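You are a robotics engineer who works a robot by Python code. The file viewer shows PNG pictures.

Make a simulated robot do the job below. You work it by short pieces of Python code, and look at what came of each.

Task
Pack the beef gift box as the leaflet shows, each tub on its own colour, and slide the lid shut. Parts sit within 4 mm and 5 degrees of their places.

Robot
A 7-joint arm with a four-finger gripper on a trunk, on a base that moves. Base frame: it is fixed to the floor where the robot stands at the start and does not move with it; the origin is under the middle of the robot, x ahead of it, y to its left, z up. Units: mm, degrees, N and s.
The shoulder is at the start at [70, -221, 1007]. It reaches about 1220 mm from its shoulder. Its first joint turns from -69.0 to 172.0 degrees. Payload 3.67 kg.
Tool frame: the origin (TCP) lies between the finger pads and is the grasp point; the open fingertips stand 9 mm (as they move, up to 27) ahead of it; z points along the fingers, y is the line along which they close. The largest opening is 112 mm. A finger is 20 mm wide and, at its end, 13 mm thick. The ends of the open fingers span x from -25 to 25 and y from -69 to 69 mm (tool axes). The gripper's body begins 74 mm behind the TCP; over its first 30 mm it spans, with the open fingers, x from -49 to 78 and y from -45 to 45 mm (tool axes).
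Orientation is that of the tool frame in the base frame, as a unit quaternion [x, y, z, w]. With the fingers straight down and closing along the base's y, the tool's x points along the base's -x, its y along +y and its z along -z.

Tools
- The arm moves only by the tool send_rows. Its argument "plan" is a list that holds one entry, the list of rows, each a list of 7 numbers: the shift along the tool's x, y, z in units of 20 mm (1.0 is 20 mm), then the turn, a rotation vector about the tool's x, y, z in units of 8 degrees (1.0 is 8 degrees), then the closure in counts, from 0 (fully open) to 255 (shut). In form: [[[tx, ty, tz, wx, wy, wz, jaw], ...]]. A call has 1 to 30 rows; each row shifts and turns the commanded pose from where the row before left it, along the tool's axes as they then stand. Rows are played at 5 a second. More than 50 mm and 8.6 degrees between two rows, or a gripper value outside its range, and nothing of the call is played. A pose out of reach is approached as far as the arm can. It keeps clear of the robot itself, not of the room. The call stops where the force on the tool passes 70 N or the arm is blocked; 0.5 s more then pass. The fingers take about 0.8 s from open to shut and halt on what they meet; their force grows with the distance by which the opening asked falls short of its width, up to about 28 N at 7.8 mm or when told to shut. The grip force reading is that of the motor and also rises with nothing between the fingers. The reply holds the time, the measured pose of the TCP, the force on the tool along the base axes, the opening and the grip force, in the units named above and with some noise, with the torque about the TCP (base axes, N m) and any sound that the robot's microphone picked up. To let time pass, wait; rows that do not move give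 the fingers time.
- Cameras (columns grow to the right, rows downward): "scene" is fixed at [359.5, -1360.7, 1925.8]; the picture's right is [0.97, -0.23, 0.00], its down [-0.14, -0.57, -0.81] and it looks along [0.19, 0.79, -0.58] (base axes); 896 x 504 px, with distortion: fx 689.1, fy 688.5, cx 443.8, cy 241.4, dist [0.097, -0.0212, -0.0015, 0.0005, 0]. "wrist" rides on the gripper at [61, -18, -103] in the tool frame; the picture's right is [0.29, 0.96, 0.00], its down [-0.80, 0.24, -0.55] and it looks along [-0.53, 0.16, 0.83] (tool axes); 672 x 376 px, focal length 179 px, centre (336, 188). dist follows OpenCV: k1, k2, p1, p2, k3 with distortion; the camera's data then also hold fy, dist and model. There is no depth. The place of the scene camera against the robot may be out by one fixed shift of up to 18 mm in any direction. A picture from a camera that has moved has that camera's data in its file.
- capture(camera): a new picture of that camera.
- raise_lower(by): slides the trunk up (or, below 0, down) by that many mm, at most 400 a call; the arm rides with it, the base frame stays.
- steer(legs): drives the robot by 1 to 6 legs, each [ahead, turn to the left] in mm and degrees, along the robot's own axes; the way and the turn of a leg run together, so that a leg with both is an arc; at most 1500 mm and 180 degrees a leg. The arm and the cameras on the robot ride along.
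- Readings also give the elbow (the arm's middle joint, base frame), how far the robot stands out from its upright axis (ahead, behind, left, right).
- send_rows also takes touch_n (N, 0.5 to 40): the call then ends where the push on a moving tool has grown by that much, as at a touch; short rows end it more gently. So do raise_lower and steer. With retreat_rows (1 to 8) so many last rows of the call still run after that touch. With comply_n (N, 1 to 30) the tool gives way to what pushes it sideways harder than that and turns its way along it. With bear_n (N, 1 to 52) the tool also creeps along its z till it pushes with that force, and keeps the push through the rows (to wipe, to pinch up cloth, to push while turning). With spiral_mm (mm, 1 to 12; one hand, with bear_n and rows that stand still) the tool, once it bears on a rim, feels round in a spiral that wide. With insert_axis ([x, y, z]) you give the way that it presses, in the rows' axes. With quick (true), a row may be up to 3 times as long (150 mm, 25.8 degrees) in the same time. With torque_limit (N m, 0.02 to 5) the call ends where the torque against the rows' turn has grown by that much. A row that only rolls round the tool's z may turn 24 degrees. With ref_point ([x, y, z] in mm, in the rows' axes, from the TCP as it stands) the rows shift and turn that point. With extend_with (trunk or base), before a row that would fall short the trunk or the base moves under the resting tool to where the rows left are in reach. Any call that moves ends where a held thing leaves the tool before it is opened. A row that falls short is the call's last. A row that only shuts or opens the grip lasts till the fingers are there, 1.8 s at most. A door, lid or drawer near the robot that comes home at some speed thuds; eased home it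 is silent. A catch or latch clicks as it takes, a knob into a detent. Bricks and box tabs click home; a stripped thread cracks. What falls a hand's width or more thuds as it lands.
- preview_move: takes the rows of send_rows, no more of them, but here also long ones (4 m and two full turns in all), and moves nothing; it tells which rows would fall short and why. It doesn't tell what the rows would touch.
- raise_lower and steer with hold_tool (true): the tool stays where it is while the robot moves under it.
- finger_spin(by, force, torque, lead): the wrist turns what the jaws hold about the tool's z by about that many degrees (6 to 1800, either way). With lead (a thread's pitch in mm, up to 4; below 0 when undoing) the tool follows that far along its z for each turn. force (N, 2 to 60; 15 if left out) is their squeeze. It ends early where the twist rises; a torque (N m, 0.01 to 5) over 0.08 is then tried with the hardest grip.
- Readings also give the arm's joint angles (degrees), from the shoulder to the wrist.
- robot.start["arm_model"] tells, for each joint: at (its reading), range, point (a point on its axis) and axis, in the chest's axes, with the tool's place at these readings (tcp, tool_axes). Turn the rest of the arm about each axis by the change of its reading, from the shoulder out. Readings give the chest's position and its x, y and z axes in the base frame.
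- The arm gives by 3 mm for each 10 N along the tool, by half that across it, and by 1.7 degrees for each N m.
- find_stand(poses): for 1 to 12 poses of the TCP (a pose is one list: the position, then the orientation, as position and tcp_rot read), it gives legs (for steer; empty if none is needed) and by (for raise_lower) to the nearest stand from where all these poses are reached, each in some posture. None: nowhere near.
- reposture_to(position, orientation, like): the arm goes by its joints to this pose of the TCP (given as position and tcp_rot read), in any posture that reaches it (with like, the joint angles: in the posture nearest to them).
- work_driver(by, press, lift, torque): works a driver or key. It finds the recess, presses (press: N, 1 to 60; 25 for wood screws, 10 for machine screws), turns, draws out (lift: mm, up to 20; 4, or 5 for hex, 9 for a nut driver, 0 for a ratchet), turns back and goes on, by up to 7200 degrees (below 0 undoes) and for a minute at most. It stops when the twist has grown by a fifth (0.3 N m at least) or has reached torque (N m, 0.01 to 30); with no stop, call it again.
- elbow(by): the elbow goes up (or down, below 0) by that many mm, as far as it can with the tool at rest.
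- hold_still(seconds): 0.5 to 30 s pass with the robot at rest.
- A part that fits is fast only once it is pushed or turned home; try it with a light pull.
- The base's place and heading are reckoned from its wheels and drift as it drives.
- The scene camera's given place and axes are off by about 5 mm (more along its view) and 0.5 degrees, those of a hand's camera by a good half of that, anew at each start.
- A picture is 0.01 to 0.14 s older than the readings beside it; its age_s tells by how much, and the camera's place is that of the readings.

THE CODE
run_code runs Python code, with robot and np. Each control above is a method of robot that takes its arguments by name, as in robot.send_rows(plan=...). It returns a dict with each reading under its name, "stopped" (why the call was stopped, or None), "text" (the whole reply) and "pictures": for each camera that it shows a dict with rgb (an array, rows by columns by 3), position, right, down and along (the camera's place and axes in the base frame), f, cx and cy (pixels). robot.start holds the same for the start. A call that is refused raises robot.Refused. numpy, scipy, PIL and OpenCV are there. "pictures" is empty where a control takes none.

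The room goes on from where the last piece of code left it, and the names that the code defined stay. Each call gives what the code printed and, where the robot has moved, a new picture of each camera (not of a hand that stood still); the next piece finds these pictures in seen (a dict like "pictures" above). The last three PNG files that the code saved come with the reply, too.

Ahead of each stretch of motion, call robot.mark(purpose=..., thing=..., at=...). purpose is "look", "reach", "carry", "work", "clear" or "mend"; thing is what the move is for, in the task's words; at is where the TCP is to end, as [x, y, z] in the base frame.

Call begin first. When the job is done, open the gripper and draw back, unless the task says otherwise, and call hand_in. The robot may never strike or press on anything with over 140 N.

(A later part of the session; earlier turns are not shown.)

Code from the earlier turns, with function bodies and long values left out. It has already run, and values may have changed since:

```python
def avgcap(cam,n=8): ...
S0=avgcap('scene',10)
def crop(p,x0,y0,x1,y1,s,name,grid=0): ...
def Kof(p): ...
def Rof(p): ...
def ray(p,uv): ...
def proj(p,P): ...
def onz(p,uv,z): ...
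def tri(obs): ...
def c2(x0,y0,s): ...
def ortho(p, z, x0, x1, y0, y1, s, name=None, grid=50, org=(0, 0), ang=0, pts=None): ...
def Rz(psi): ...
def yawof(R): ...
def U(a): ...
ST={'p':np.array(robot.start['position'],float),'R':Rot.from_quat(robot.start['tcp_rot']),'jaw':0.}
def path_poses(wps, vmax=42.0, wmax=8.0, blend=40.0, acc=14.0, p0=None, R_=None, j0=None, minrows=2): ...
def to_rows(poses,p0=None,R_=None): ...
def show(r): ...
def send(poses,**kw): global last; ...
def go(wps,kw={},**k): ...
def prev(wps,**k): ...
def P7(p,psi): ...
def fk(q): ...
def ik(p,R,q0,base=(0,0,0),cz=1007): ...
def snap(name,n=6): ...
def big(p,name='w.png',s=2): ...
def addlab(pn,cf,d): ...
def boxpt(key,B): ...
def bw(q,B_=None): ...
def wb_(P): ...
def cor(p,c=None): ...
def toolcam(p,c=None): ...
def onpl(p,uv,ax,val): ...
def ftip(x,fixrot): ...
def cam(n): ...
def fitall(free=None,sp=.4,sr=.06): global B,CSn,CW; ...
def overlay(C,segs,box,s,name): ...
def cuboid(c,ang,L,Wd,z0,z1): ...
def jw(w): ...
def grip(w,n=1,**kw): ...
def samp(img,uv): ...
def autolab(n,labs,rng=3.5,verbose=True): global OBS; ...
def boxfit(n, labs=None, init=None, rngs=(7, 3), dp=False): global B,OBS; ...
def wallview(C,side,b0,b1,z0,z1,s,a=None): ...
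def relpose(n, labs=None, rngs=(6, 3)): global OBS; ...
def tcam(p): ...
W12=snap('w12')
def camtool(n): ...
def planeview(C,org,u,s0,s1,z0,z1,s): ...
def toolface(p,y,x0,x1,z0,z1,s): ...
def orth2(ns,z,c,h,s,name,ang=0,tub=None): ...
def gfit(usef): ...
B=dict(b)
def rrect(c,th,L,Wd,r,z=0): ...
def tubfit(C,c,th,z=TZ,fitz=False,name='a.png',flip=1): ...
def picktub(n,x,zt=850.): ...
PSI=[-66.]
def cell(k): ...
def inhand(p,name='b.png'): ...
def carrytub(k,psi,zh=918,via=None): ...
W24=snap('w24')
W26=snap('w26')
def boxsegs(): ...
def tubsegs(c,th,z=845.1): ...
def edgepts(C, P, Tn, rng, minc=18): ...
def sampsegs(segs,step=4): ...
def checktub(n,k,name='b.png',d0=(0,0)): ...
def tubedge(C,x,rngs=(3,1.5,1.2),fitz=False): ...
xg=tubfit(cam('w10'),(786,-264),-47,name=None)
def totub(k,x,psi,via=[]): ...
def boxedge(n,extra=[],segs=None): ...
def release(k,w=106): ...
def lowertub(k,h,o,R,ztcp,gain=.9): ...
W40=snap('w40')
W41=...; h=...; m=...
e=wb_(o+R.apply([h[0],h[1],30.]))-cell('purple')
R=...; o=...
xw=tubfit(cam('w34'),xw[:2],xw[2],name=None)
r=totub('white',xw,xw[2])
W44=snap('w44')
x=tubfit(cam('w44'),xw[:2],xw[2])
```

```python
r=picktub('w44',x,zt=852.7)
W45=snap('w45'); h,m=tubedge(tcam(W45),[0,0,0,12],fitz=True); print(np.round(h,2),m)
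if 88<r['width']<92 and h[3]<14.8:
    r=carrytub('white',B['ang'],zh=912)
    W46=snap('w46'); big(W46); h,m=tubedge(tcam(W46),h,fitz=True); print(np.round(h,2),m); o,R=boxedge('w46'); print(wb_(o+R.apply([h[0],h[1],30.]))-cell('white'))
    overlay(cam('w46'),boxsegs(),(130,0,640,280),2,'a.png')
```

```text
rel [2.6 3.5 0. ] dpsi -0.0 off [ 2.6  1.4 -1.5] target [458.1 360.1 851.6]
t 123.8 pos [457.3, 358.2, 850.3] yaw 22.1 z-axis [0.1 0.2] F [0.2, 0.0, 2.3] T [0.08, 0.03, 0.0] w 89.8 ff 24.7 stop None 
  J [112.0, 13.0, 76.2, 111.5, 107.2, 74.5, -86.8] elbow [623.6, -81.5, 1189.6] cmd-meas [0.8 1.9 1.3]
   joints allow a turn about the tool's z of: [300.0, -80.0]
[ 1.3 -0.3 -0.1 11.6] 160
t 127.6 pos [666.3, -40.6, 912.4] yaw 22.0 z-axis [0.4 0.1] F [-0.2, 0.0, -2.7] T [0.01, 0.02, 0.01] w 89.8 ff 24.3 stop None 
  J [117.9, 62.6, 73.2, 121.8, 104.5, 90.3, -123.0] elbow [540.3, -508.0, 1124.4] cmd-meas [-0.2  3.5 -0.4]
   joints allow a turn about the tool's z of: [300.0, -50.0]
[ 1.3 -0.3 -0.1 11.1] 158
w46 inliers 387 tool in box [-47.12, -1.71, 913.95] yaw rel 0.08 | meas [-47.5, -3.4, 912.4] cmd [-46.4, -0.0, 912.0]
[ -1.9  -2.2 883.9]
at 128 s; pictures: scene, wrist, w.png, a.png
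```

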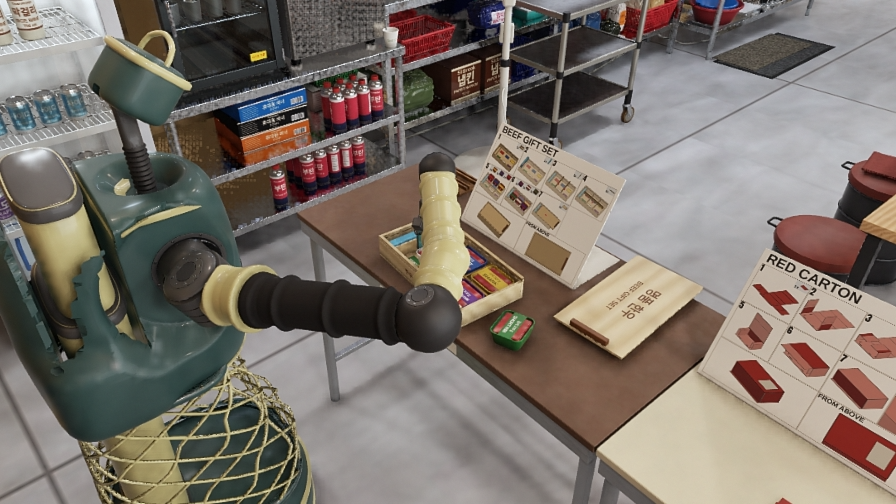

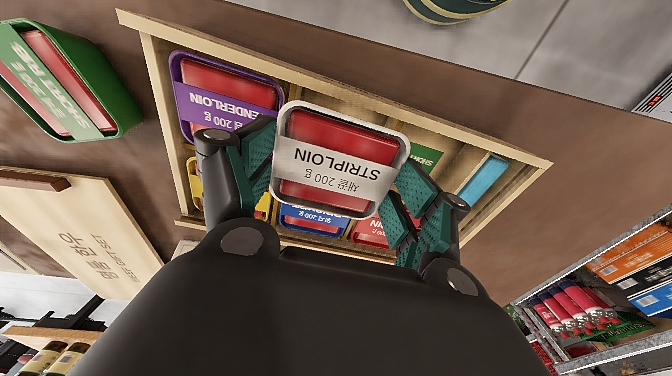

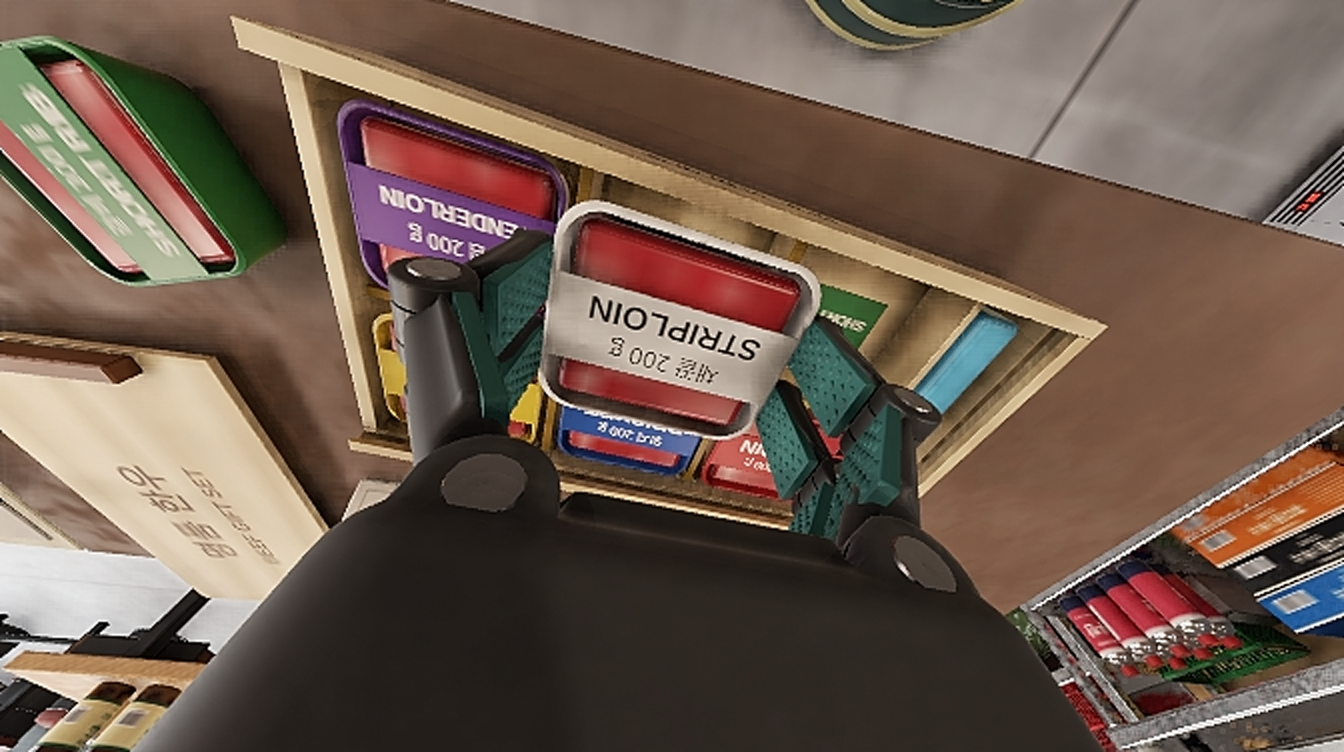

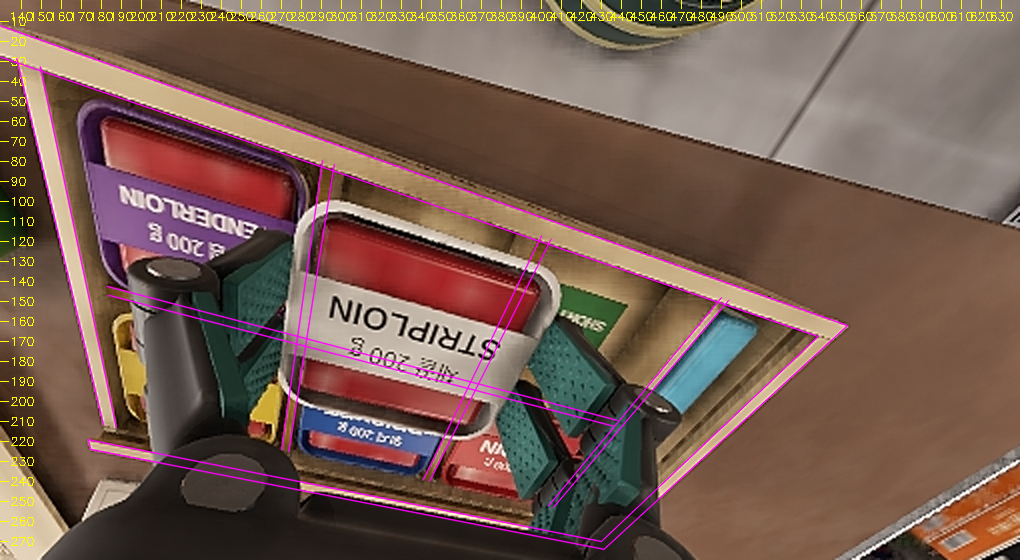

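```python
r=lowertub('white',h,o,R,867.8,gain=.8)
W47=snap('w47'); o,R=boxedge('w47'); e=wb_(o+R.apply([h[0],h[1],30.]))-cell('white'); print(e)
if np.hypot(*e[:2])<1.9 and r['force'][2]<0 and o[2]>866.2:
    r=release('white',106)
    W48=snap('w48'); o,R=boxedge('w48'); d=checktub('w48','white')
```

```text
t 129.3 pos [666.7, -37.4, 867.0] yaw 22.0 z-axis [0.4 0.1] F [-0.7, 0.4, -1.9] T [0.02, -0.03, 0.01] w 89.8 ff 24.8 stop None 
  J [115.1, 62.6, 70.8, 122.9, 100.9, 86.6, -122.3] elbow [542.9, -501.5, 1107.9] cmd-meas [ 0.1  2.5 -0.6]
   joints allow a turn about the tool's z of: [290.0, -50.0]
w47 inliers 338 tool in box [-45.47, 0.56, 866.7] yaw rel 0.09 | meas [-45.9, -0.6, 867.0] cmd [-44.9, 1.7, 866.4]
[ -0.2   0.2 836.7]
t 129.8 pos [666.1, -36.0, 865.9] yaw 22.0 z-axis [0.3 0.2] F [-0.5, -0.1, 0.5] T [0.0, 0.01, 0.0] w 106.2 ff 0.1 stop None 
  J [115.1, 62.7, 70.8, 123.0, 100.9, 86.5, -122.2] elbow [542.3, -499.8, 1109.3] cmd-meas [0.7 1.1 0.5]
   mean force: [-0.08, 0.13, -0.96] | joints allow a turn about the tool's z of: [290.0, -50.0]
w48 inliers 391 tool in box [-46.58, 1.07, 866.61] yaw rel 0.09 | meas [-46.0, 1.0, 865.9] cmd [-44.9, 1.7, 866.4]
white offset in cell [-0.6  0.4] yaw 0.8 188
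at 130 s; pictures: scene, wrist, b.png
```

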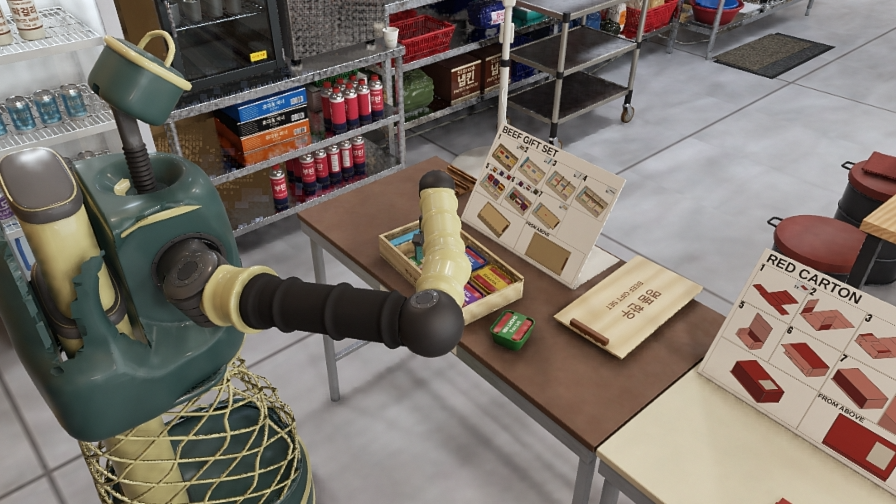

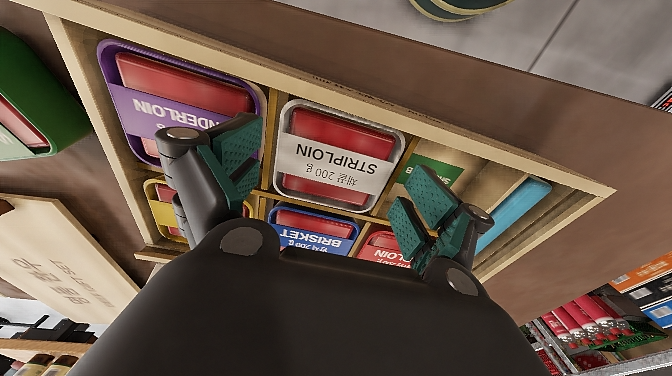

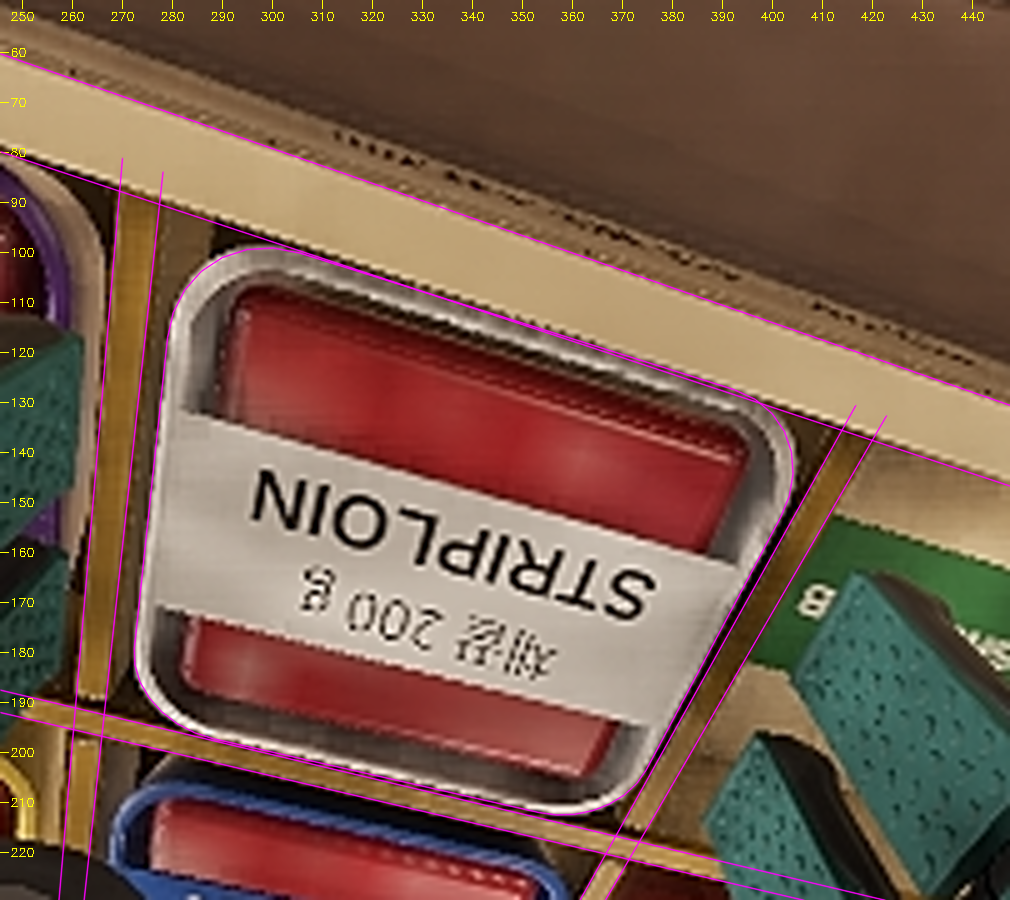

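```python
xg=tubfit(cam('w41'),xg[:2],xg[2],name=None)
r=totub('green',xg,xg[2])
W49=snap('w49'); big(W49); x=tubfit(cam('w49'),xg[:2],xg[2])
```

```text
tub [787.56, -265.47, -44.4, 839.2]
t 133.6 pos [787.2, -267.1, 892.9] yaw -44.4 z-axis [ 0.  -0.3] F [0.7, 0.1, 0.0] T [-0.04, -0.01, 0.0] w 106.2 ff 0.0 stop None 
  J [122.5, 78.5, 65.5, 106.9, 98.0, 95.6, -86.6] elbow [448.1, -602.6, 1064.0] cmd-meas [ 0.4  1.6 -2.9]
   joints allow a turn about the tool's z of: [260.0, -80.0]
tub [787.19, -265.81, -45.05, 839.2]
at 134 s; pictures: scene, wrist, w.png, a.png
```

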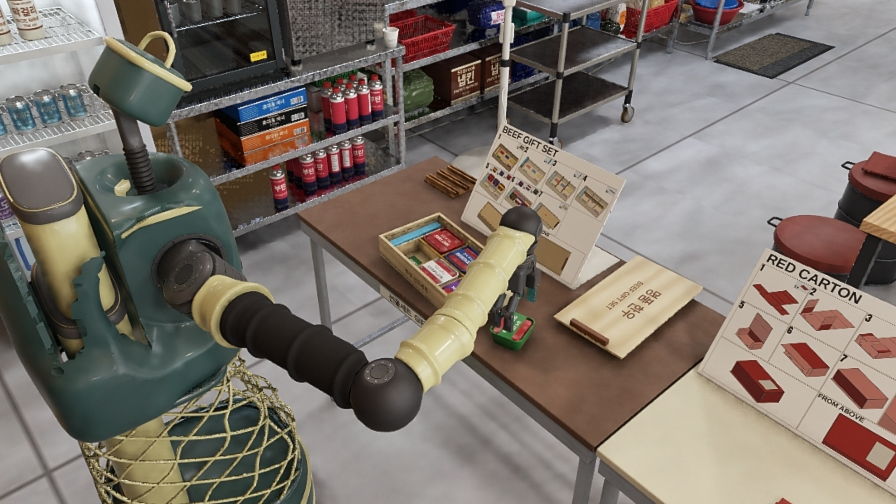

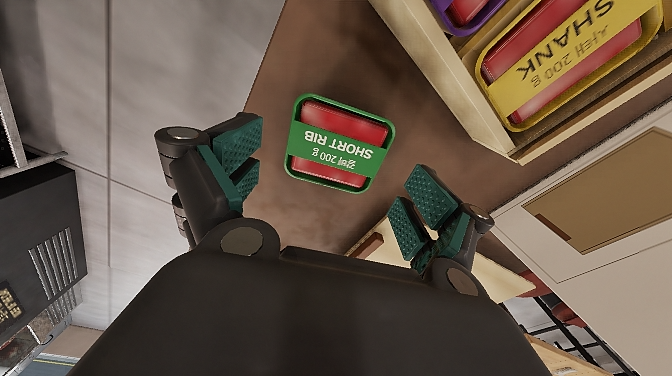

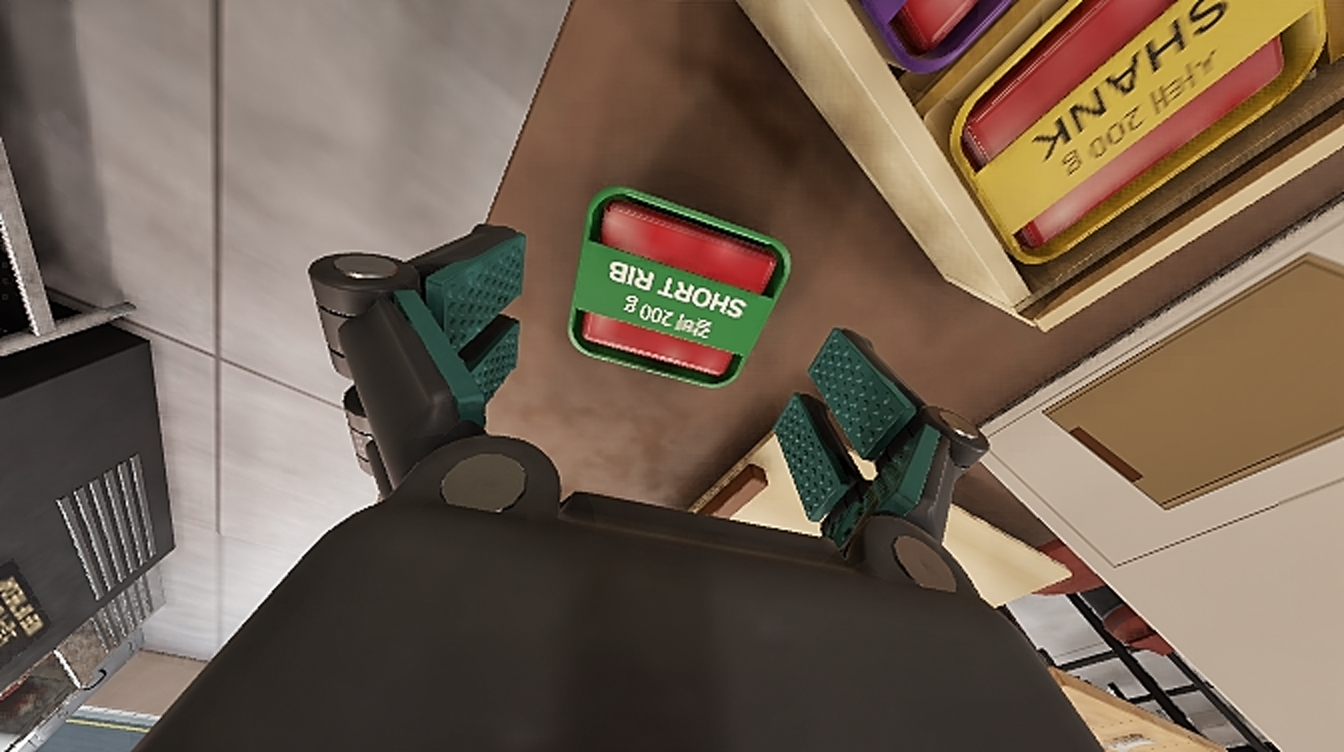

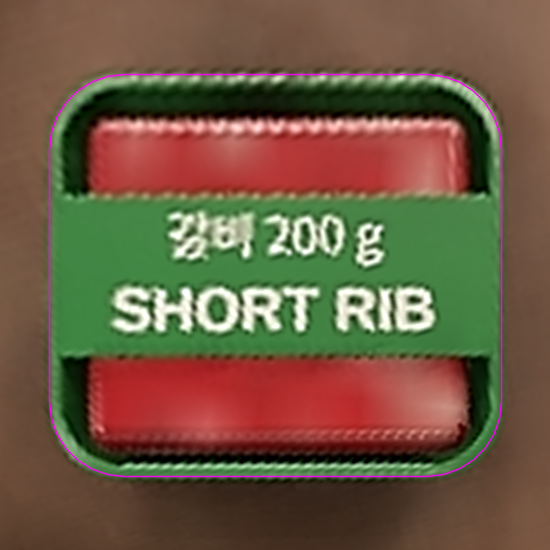

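```python
r=picktub('w49',x,zt=853.0)
W50=snap('w50'); h,m=tubedge(tcam(W50),[0,0,0,12],fitz=True); print(np.round(h,2),m)
if 88<r['width']<92 and h[3]<14.8:
    r=carrytub('green',B['ang'],zh=912)
    W51=snap('w51'); big(W51); h,m=tubedge(tcam(W51),h,fitz=True); print(np.round(h,2),m); o,R=boxedge('w51'); print(wb_(o+R.apply([h[0],h[1],30.]))-cell('green'))
    overlay(cam('w51'),boxsegs(),(0,0,510,280),2,'a.png')
```

```text
rel [0.4 1.1 0. ] dpsi -0.7 off [ 0.6  1.5 -2.9] target [ 788.  -264.4  851. ]
t 135.6 pos [786.1, -265.6, 853.7] yaw -45.0 z-axis [ 0.4 -0.2] F [-1.1, -0.3, 1.6] T [0.04, 0.02, 0.02] w 89.9 ff 24.8 stop None 
  J [120.6, 79.0, 63.6, 108.0, 96.0, 91.7, -85.7] elbow [448.1, -604.6, 1057.6] cmd-meas [ 1.9  1.2 -2.7]
   joints allow a turn about the tool's z of: [250.0, -80.0]
[-0.9 -0.1  0.1 13.5] 151
t 138.7 pos [627.2, 58.6, 914.5] yaw 22.0 z-axis [-0.   0.1] F [-0.8, -0.8, -2.1] T [0.0, 0.03, 0.01] w 89.9 ff 25.0 stop None 
  J [115.8, 51.7, 75.6, 121.8, 106.6, 87.0, -112.7] elbow [583.6, -421.9, 1150.6] cmd-meas [ 0.5 -0.1 -2.5]
   joints allow a turn about the tool's z of: [330.0, -60.0]
[-0.9 -0.3  0.2 13.7] 131
w51 inliers 436 tool in box [-46.46, 104.13, 913.58] yaw rel 0.10 | meas [-46.8, 103.2, 914.5] cmd [-46.4, 103.0, 912.0]
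[  0.9   0.8 883.6]
at 139 s; pictures: scene, wrist, w.png, a.png
```

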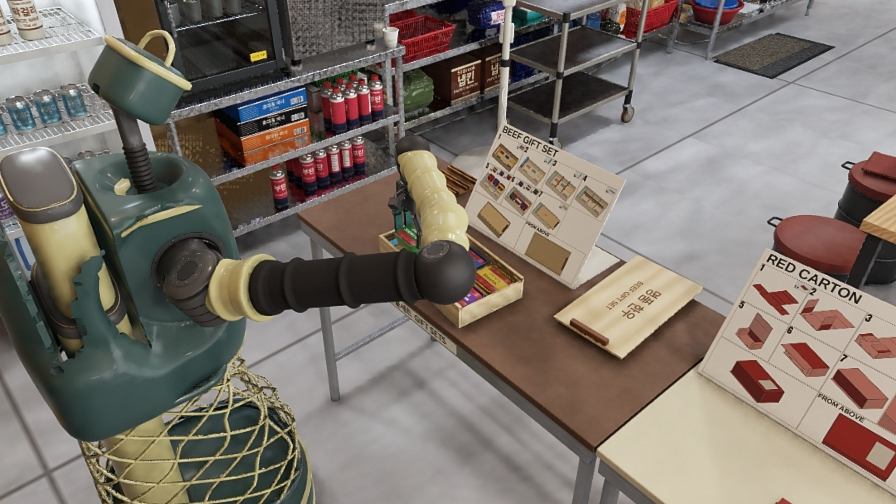

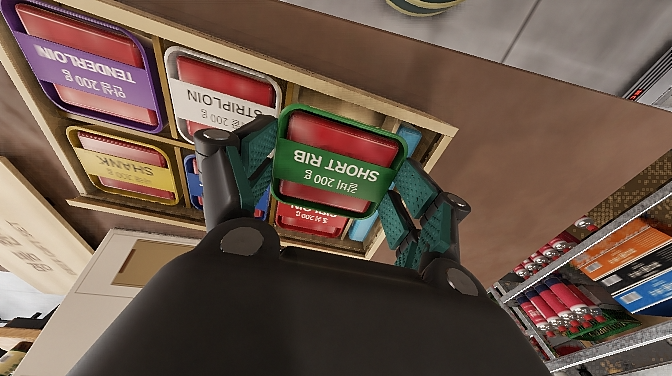

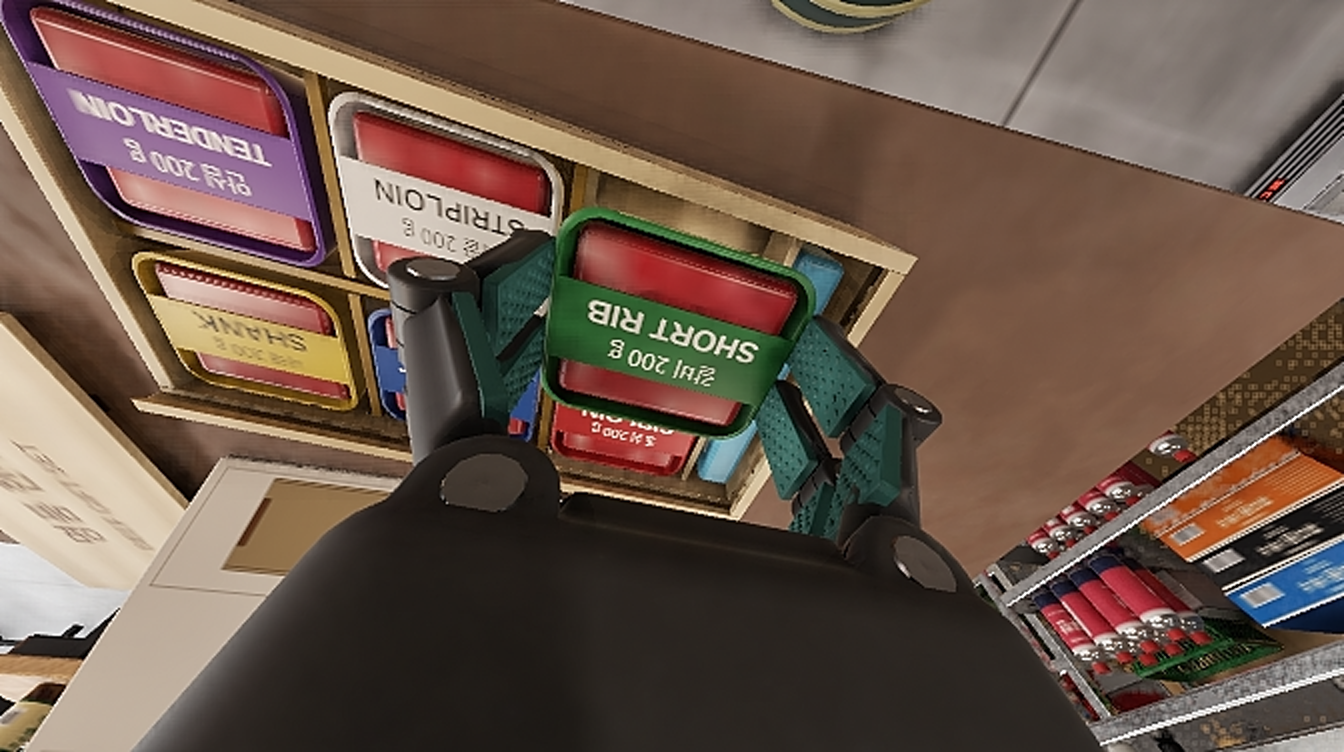

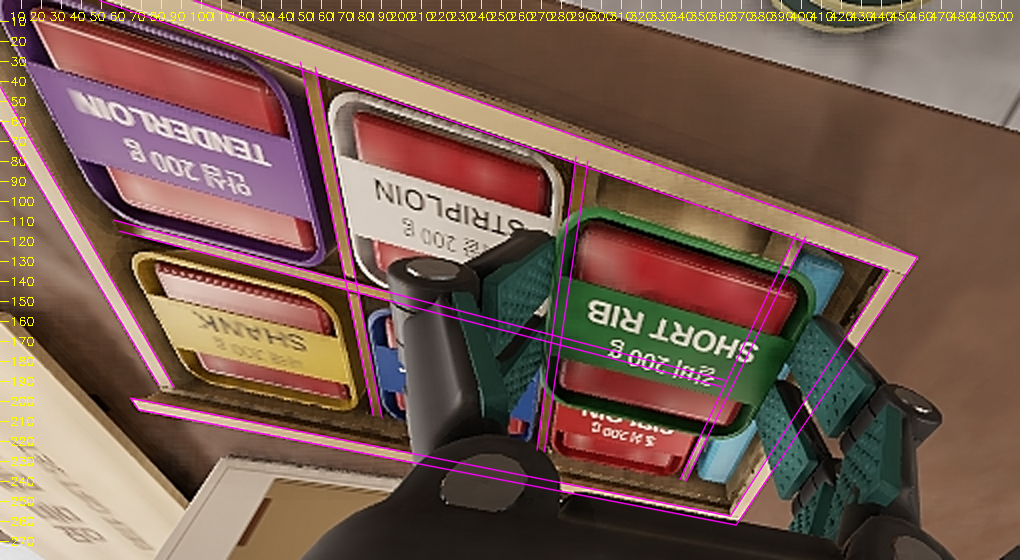

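```python
for k in('purple','yellow','white'): checktub('w51',k,name=None)
o,R=camtool('w51')
r=lowertub('green',h,o,R,867.8,gain=.8)
W52=snap('w52'); o,R=boxedge('w52'); e=wb_(o+R.apply([h[0],h[1],30.]))-cell('green'); print(e)
if np.hypot(*e[:2])<1.9 and r['force'][2]<0 and o[2]>866.5:
    r=release('green',101)
    W53=snap('w53'); big(W53); o,R=boxedge('w53'); d=checktub('w53','green')
```

```text
purple offset in cell [ 1.4 -0.2] yaw 0.5 176
yellow offset in cell [ 1.  -0.8] yaw -0.2 197
white offset in cell [-0.6  0.5] yaw 0.6 133
t 140.5 pos [626.5, 56.8, 869.0] yaw 22.0 z-axis [-0.   0.1] F [0.1, -0.2, -1.5] T [0.02, -0.01, 0.03] w 89.9 ff 25.1 stop None 
  J [113.3, 52.0, 73.2, 123.2, 102.9, 83.8, -111.9] elbow [591.5, -422.2, 1135.4] cmd-meas [ 0.8  0.9 -2.3]
   joints allow a turn about the tool's z of: [330.0, -60.0]
w52 inliers 290 tool in box [-47.46, 102.76, 868.3] yaw rel 0.11 | meas [-48.1, 101.8, 869.0] cmd [-47.1, 102.4, 866.7]
[ -0.2  -0.6 838.3]
t 141.3 pos [626.6, 56.5, 868.8] yaw 22.0 z-axis [-0.   0.1] F [0.0, -0.8, 0.2] T [0.01, -0.01, -0.01] w 101.1 ff 0.0 stop None 
  J [113.2, 52.1, 73.2, 123.2, 102.8, 83.8, -112.0] elbow [590.2, -421.8, 1132.6] cmd-meas [ 0.7  1.2 -2.1]
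   mean force: [0.06, 0.01, -0.73] | joints allow a turn about the tool's z of: [330.0, -60.0]
w53 inliers 360 tool in box [-47.38, 102.3, 868.13] yaw rel 0.09 | meas [-48.2, 101.5, 868.8] cmd [-47.1, 102.4, 866.7]
green offset in cell [-0.4 -0.7] yaw -0.2 193
at 141 s; pictures: scene, wrist, w.png, b.png
```

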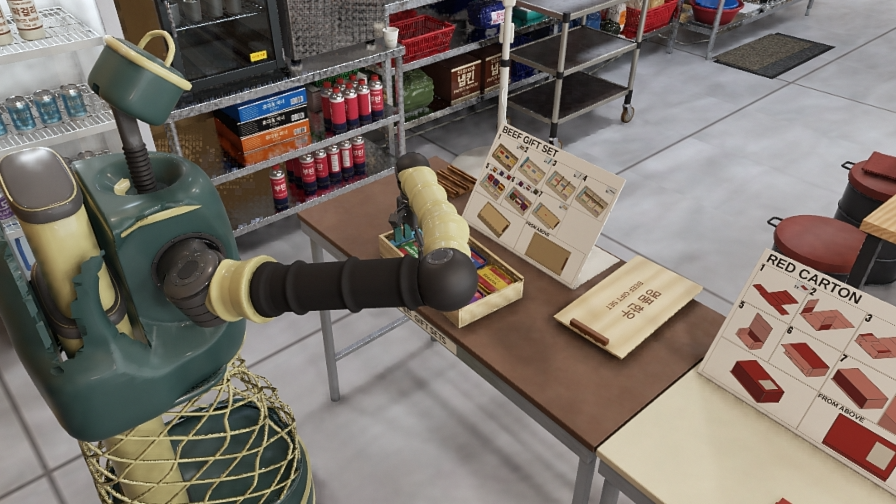

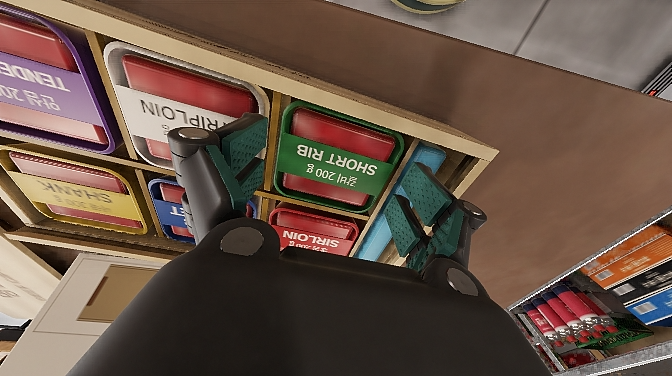

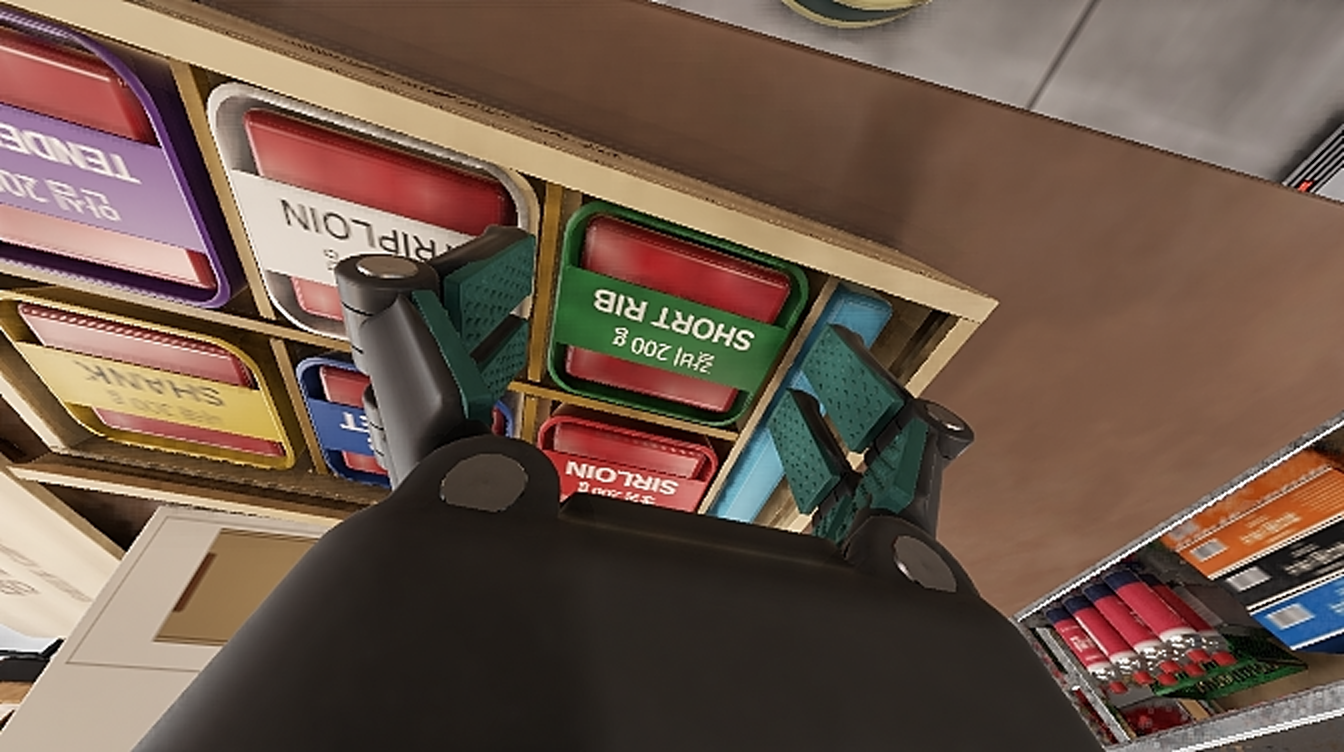

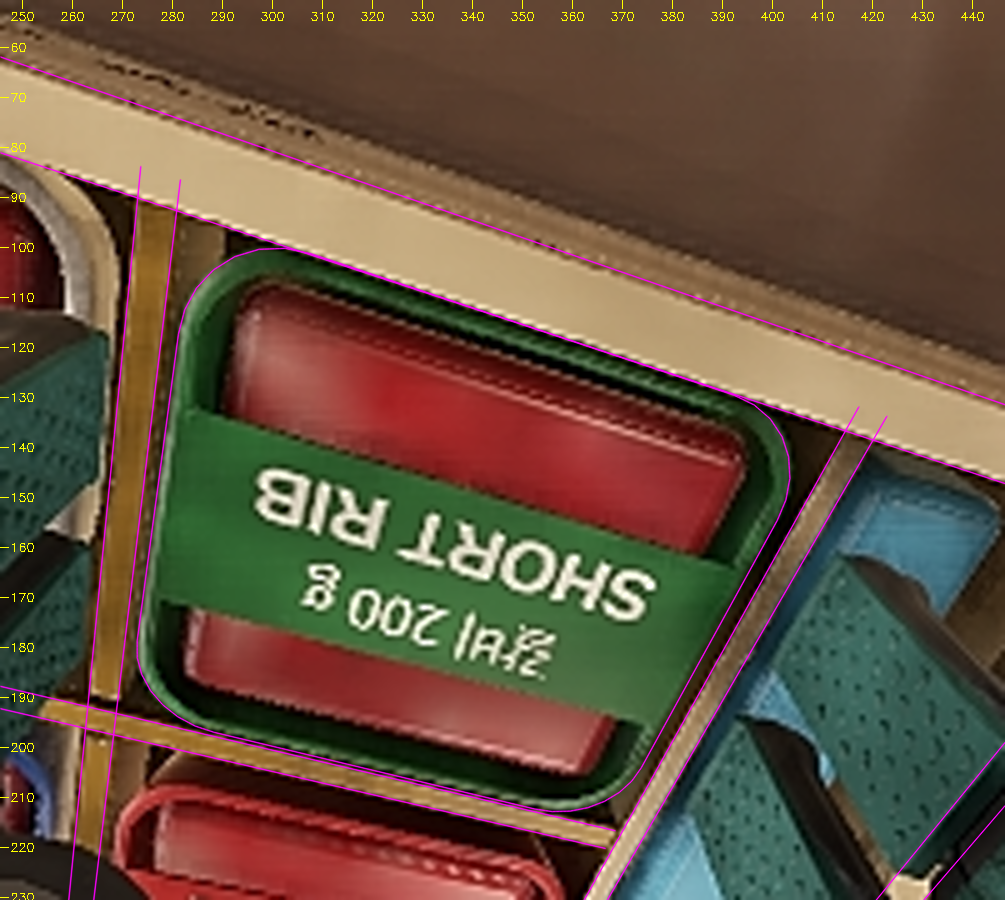

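```python
crop(W24,470,0,672,180,7,'a.png',10); crop(W41,20,170,230,300,7,'b.png',10); crop(S0,545,245,712,368,8,'c.png',10);
```

```text
at 141 s; pictures: a.png, b.png, c.png
```

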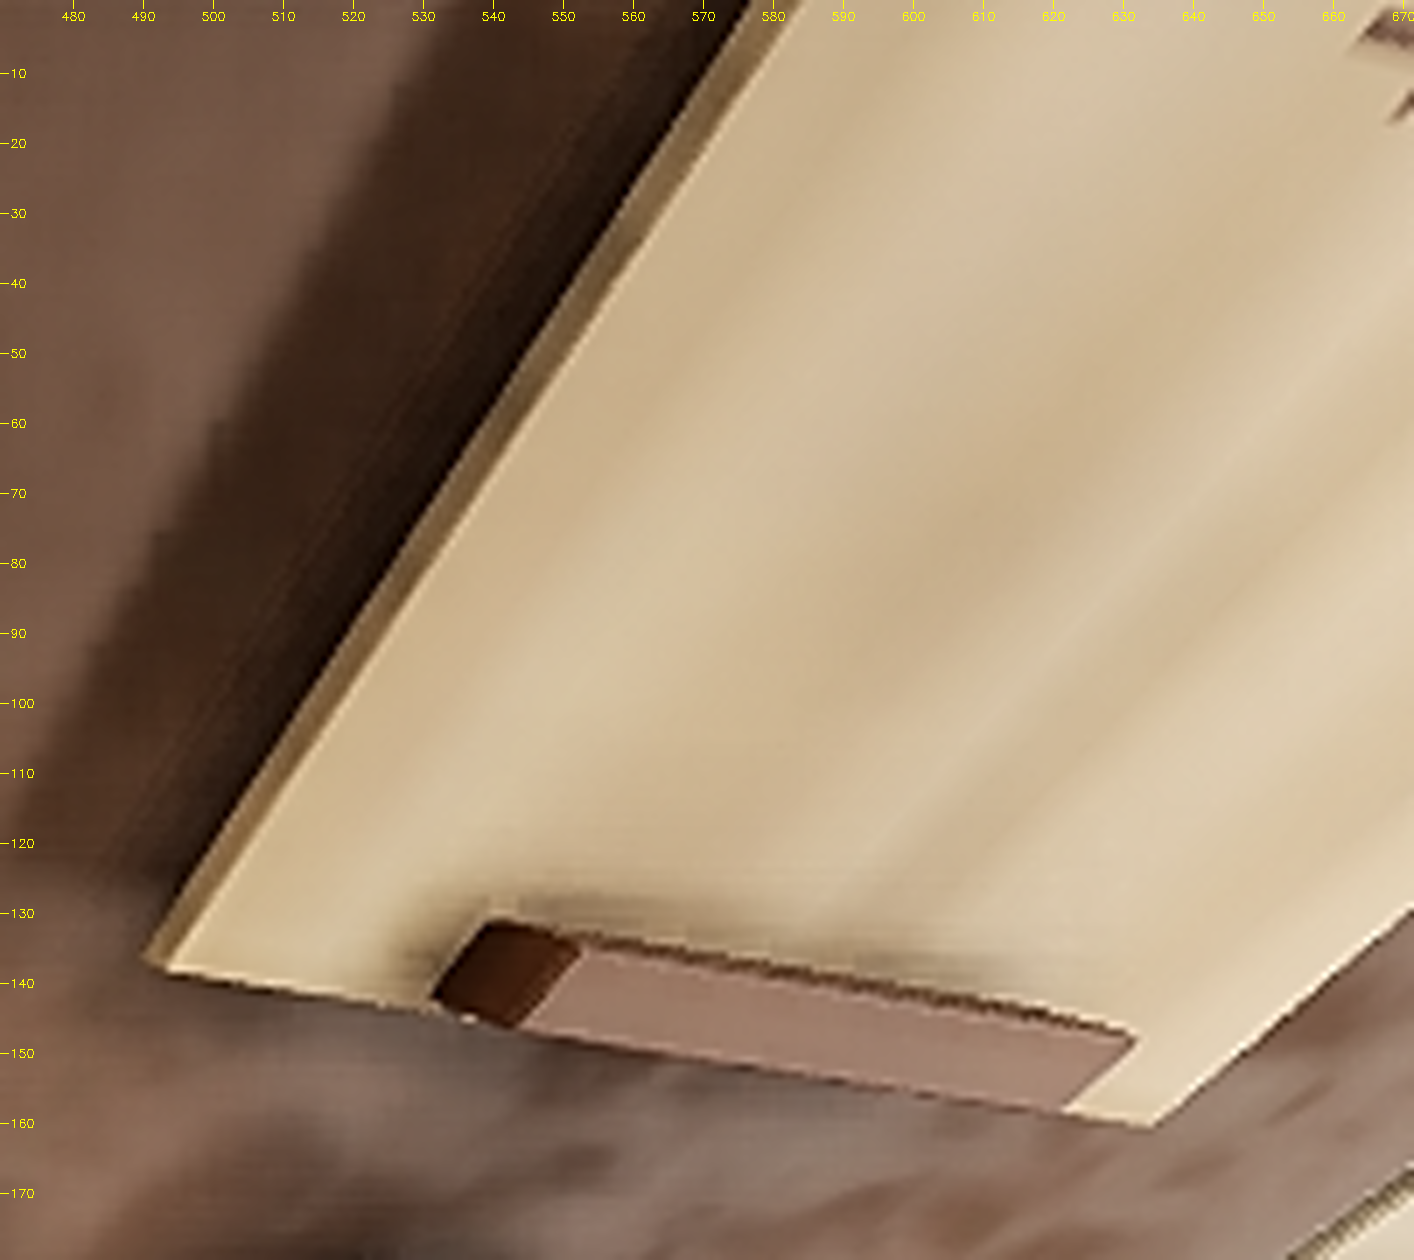

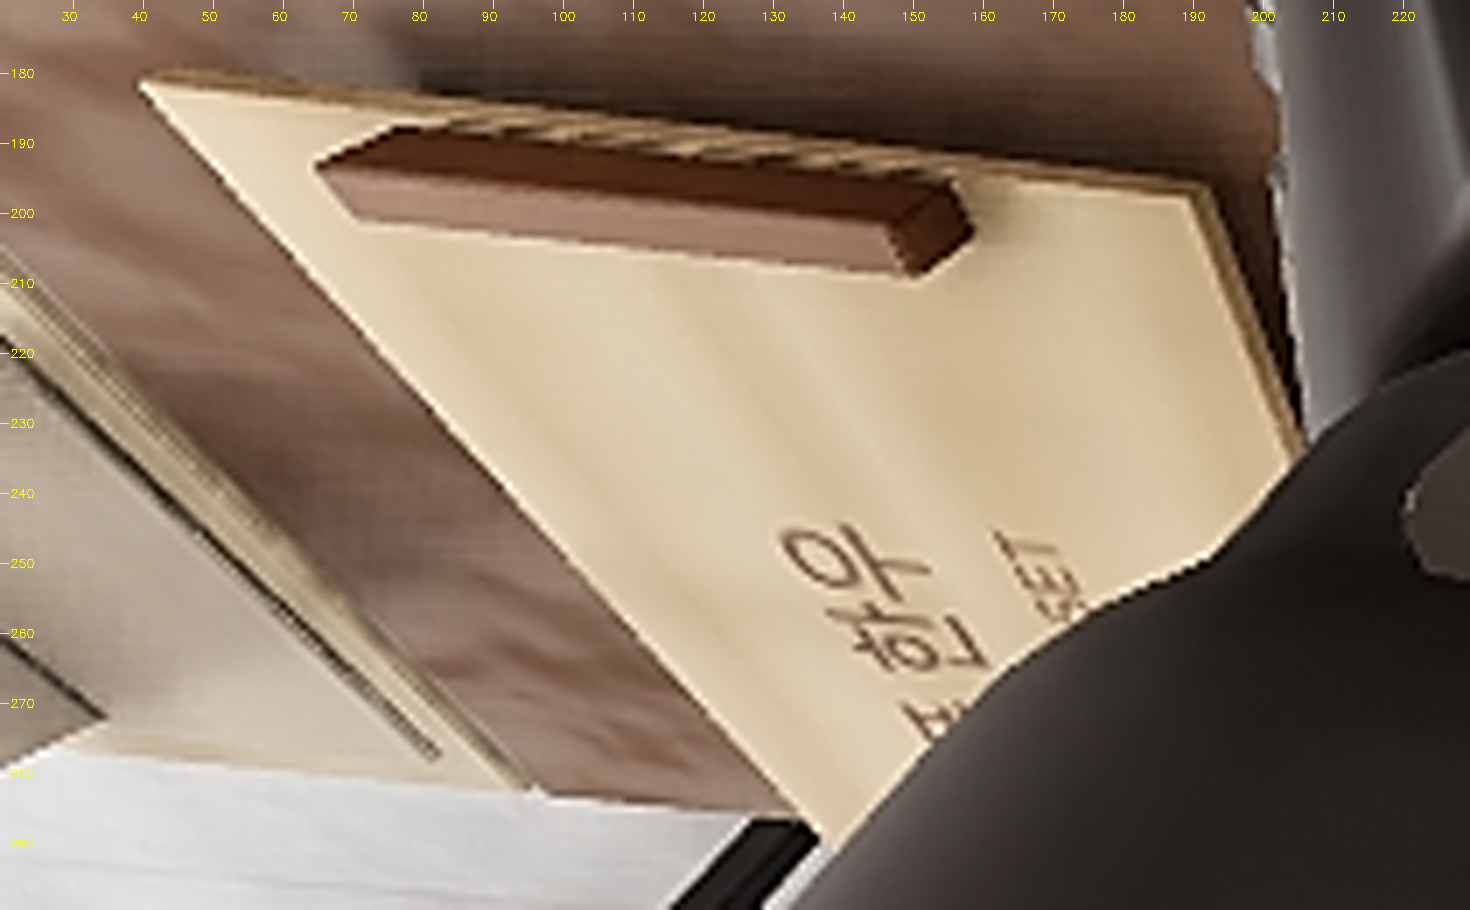

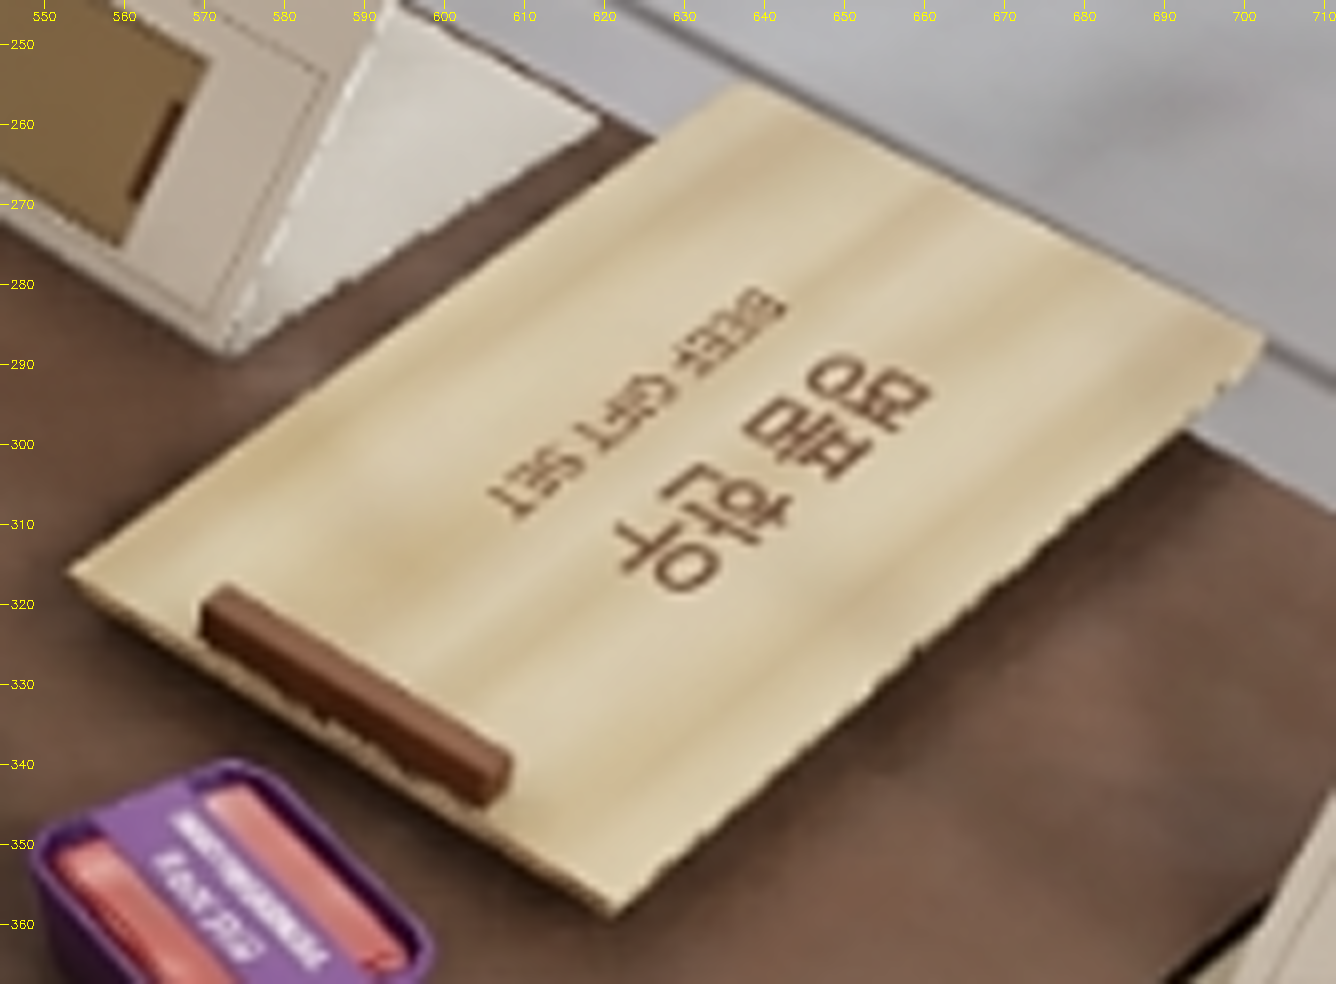

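```python
crop(W26,500,0,672,200,6,'a.png',10); crop(W12,0,165,230,310,6,'b.png',10); crop(W49,440,90,560,180,10,'c.png',10);
```

```text
at 141 s; pictures: a.png, b.png, c.png
```

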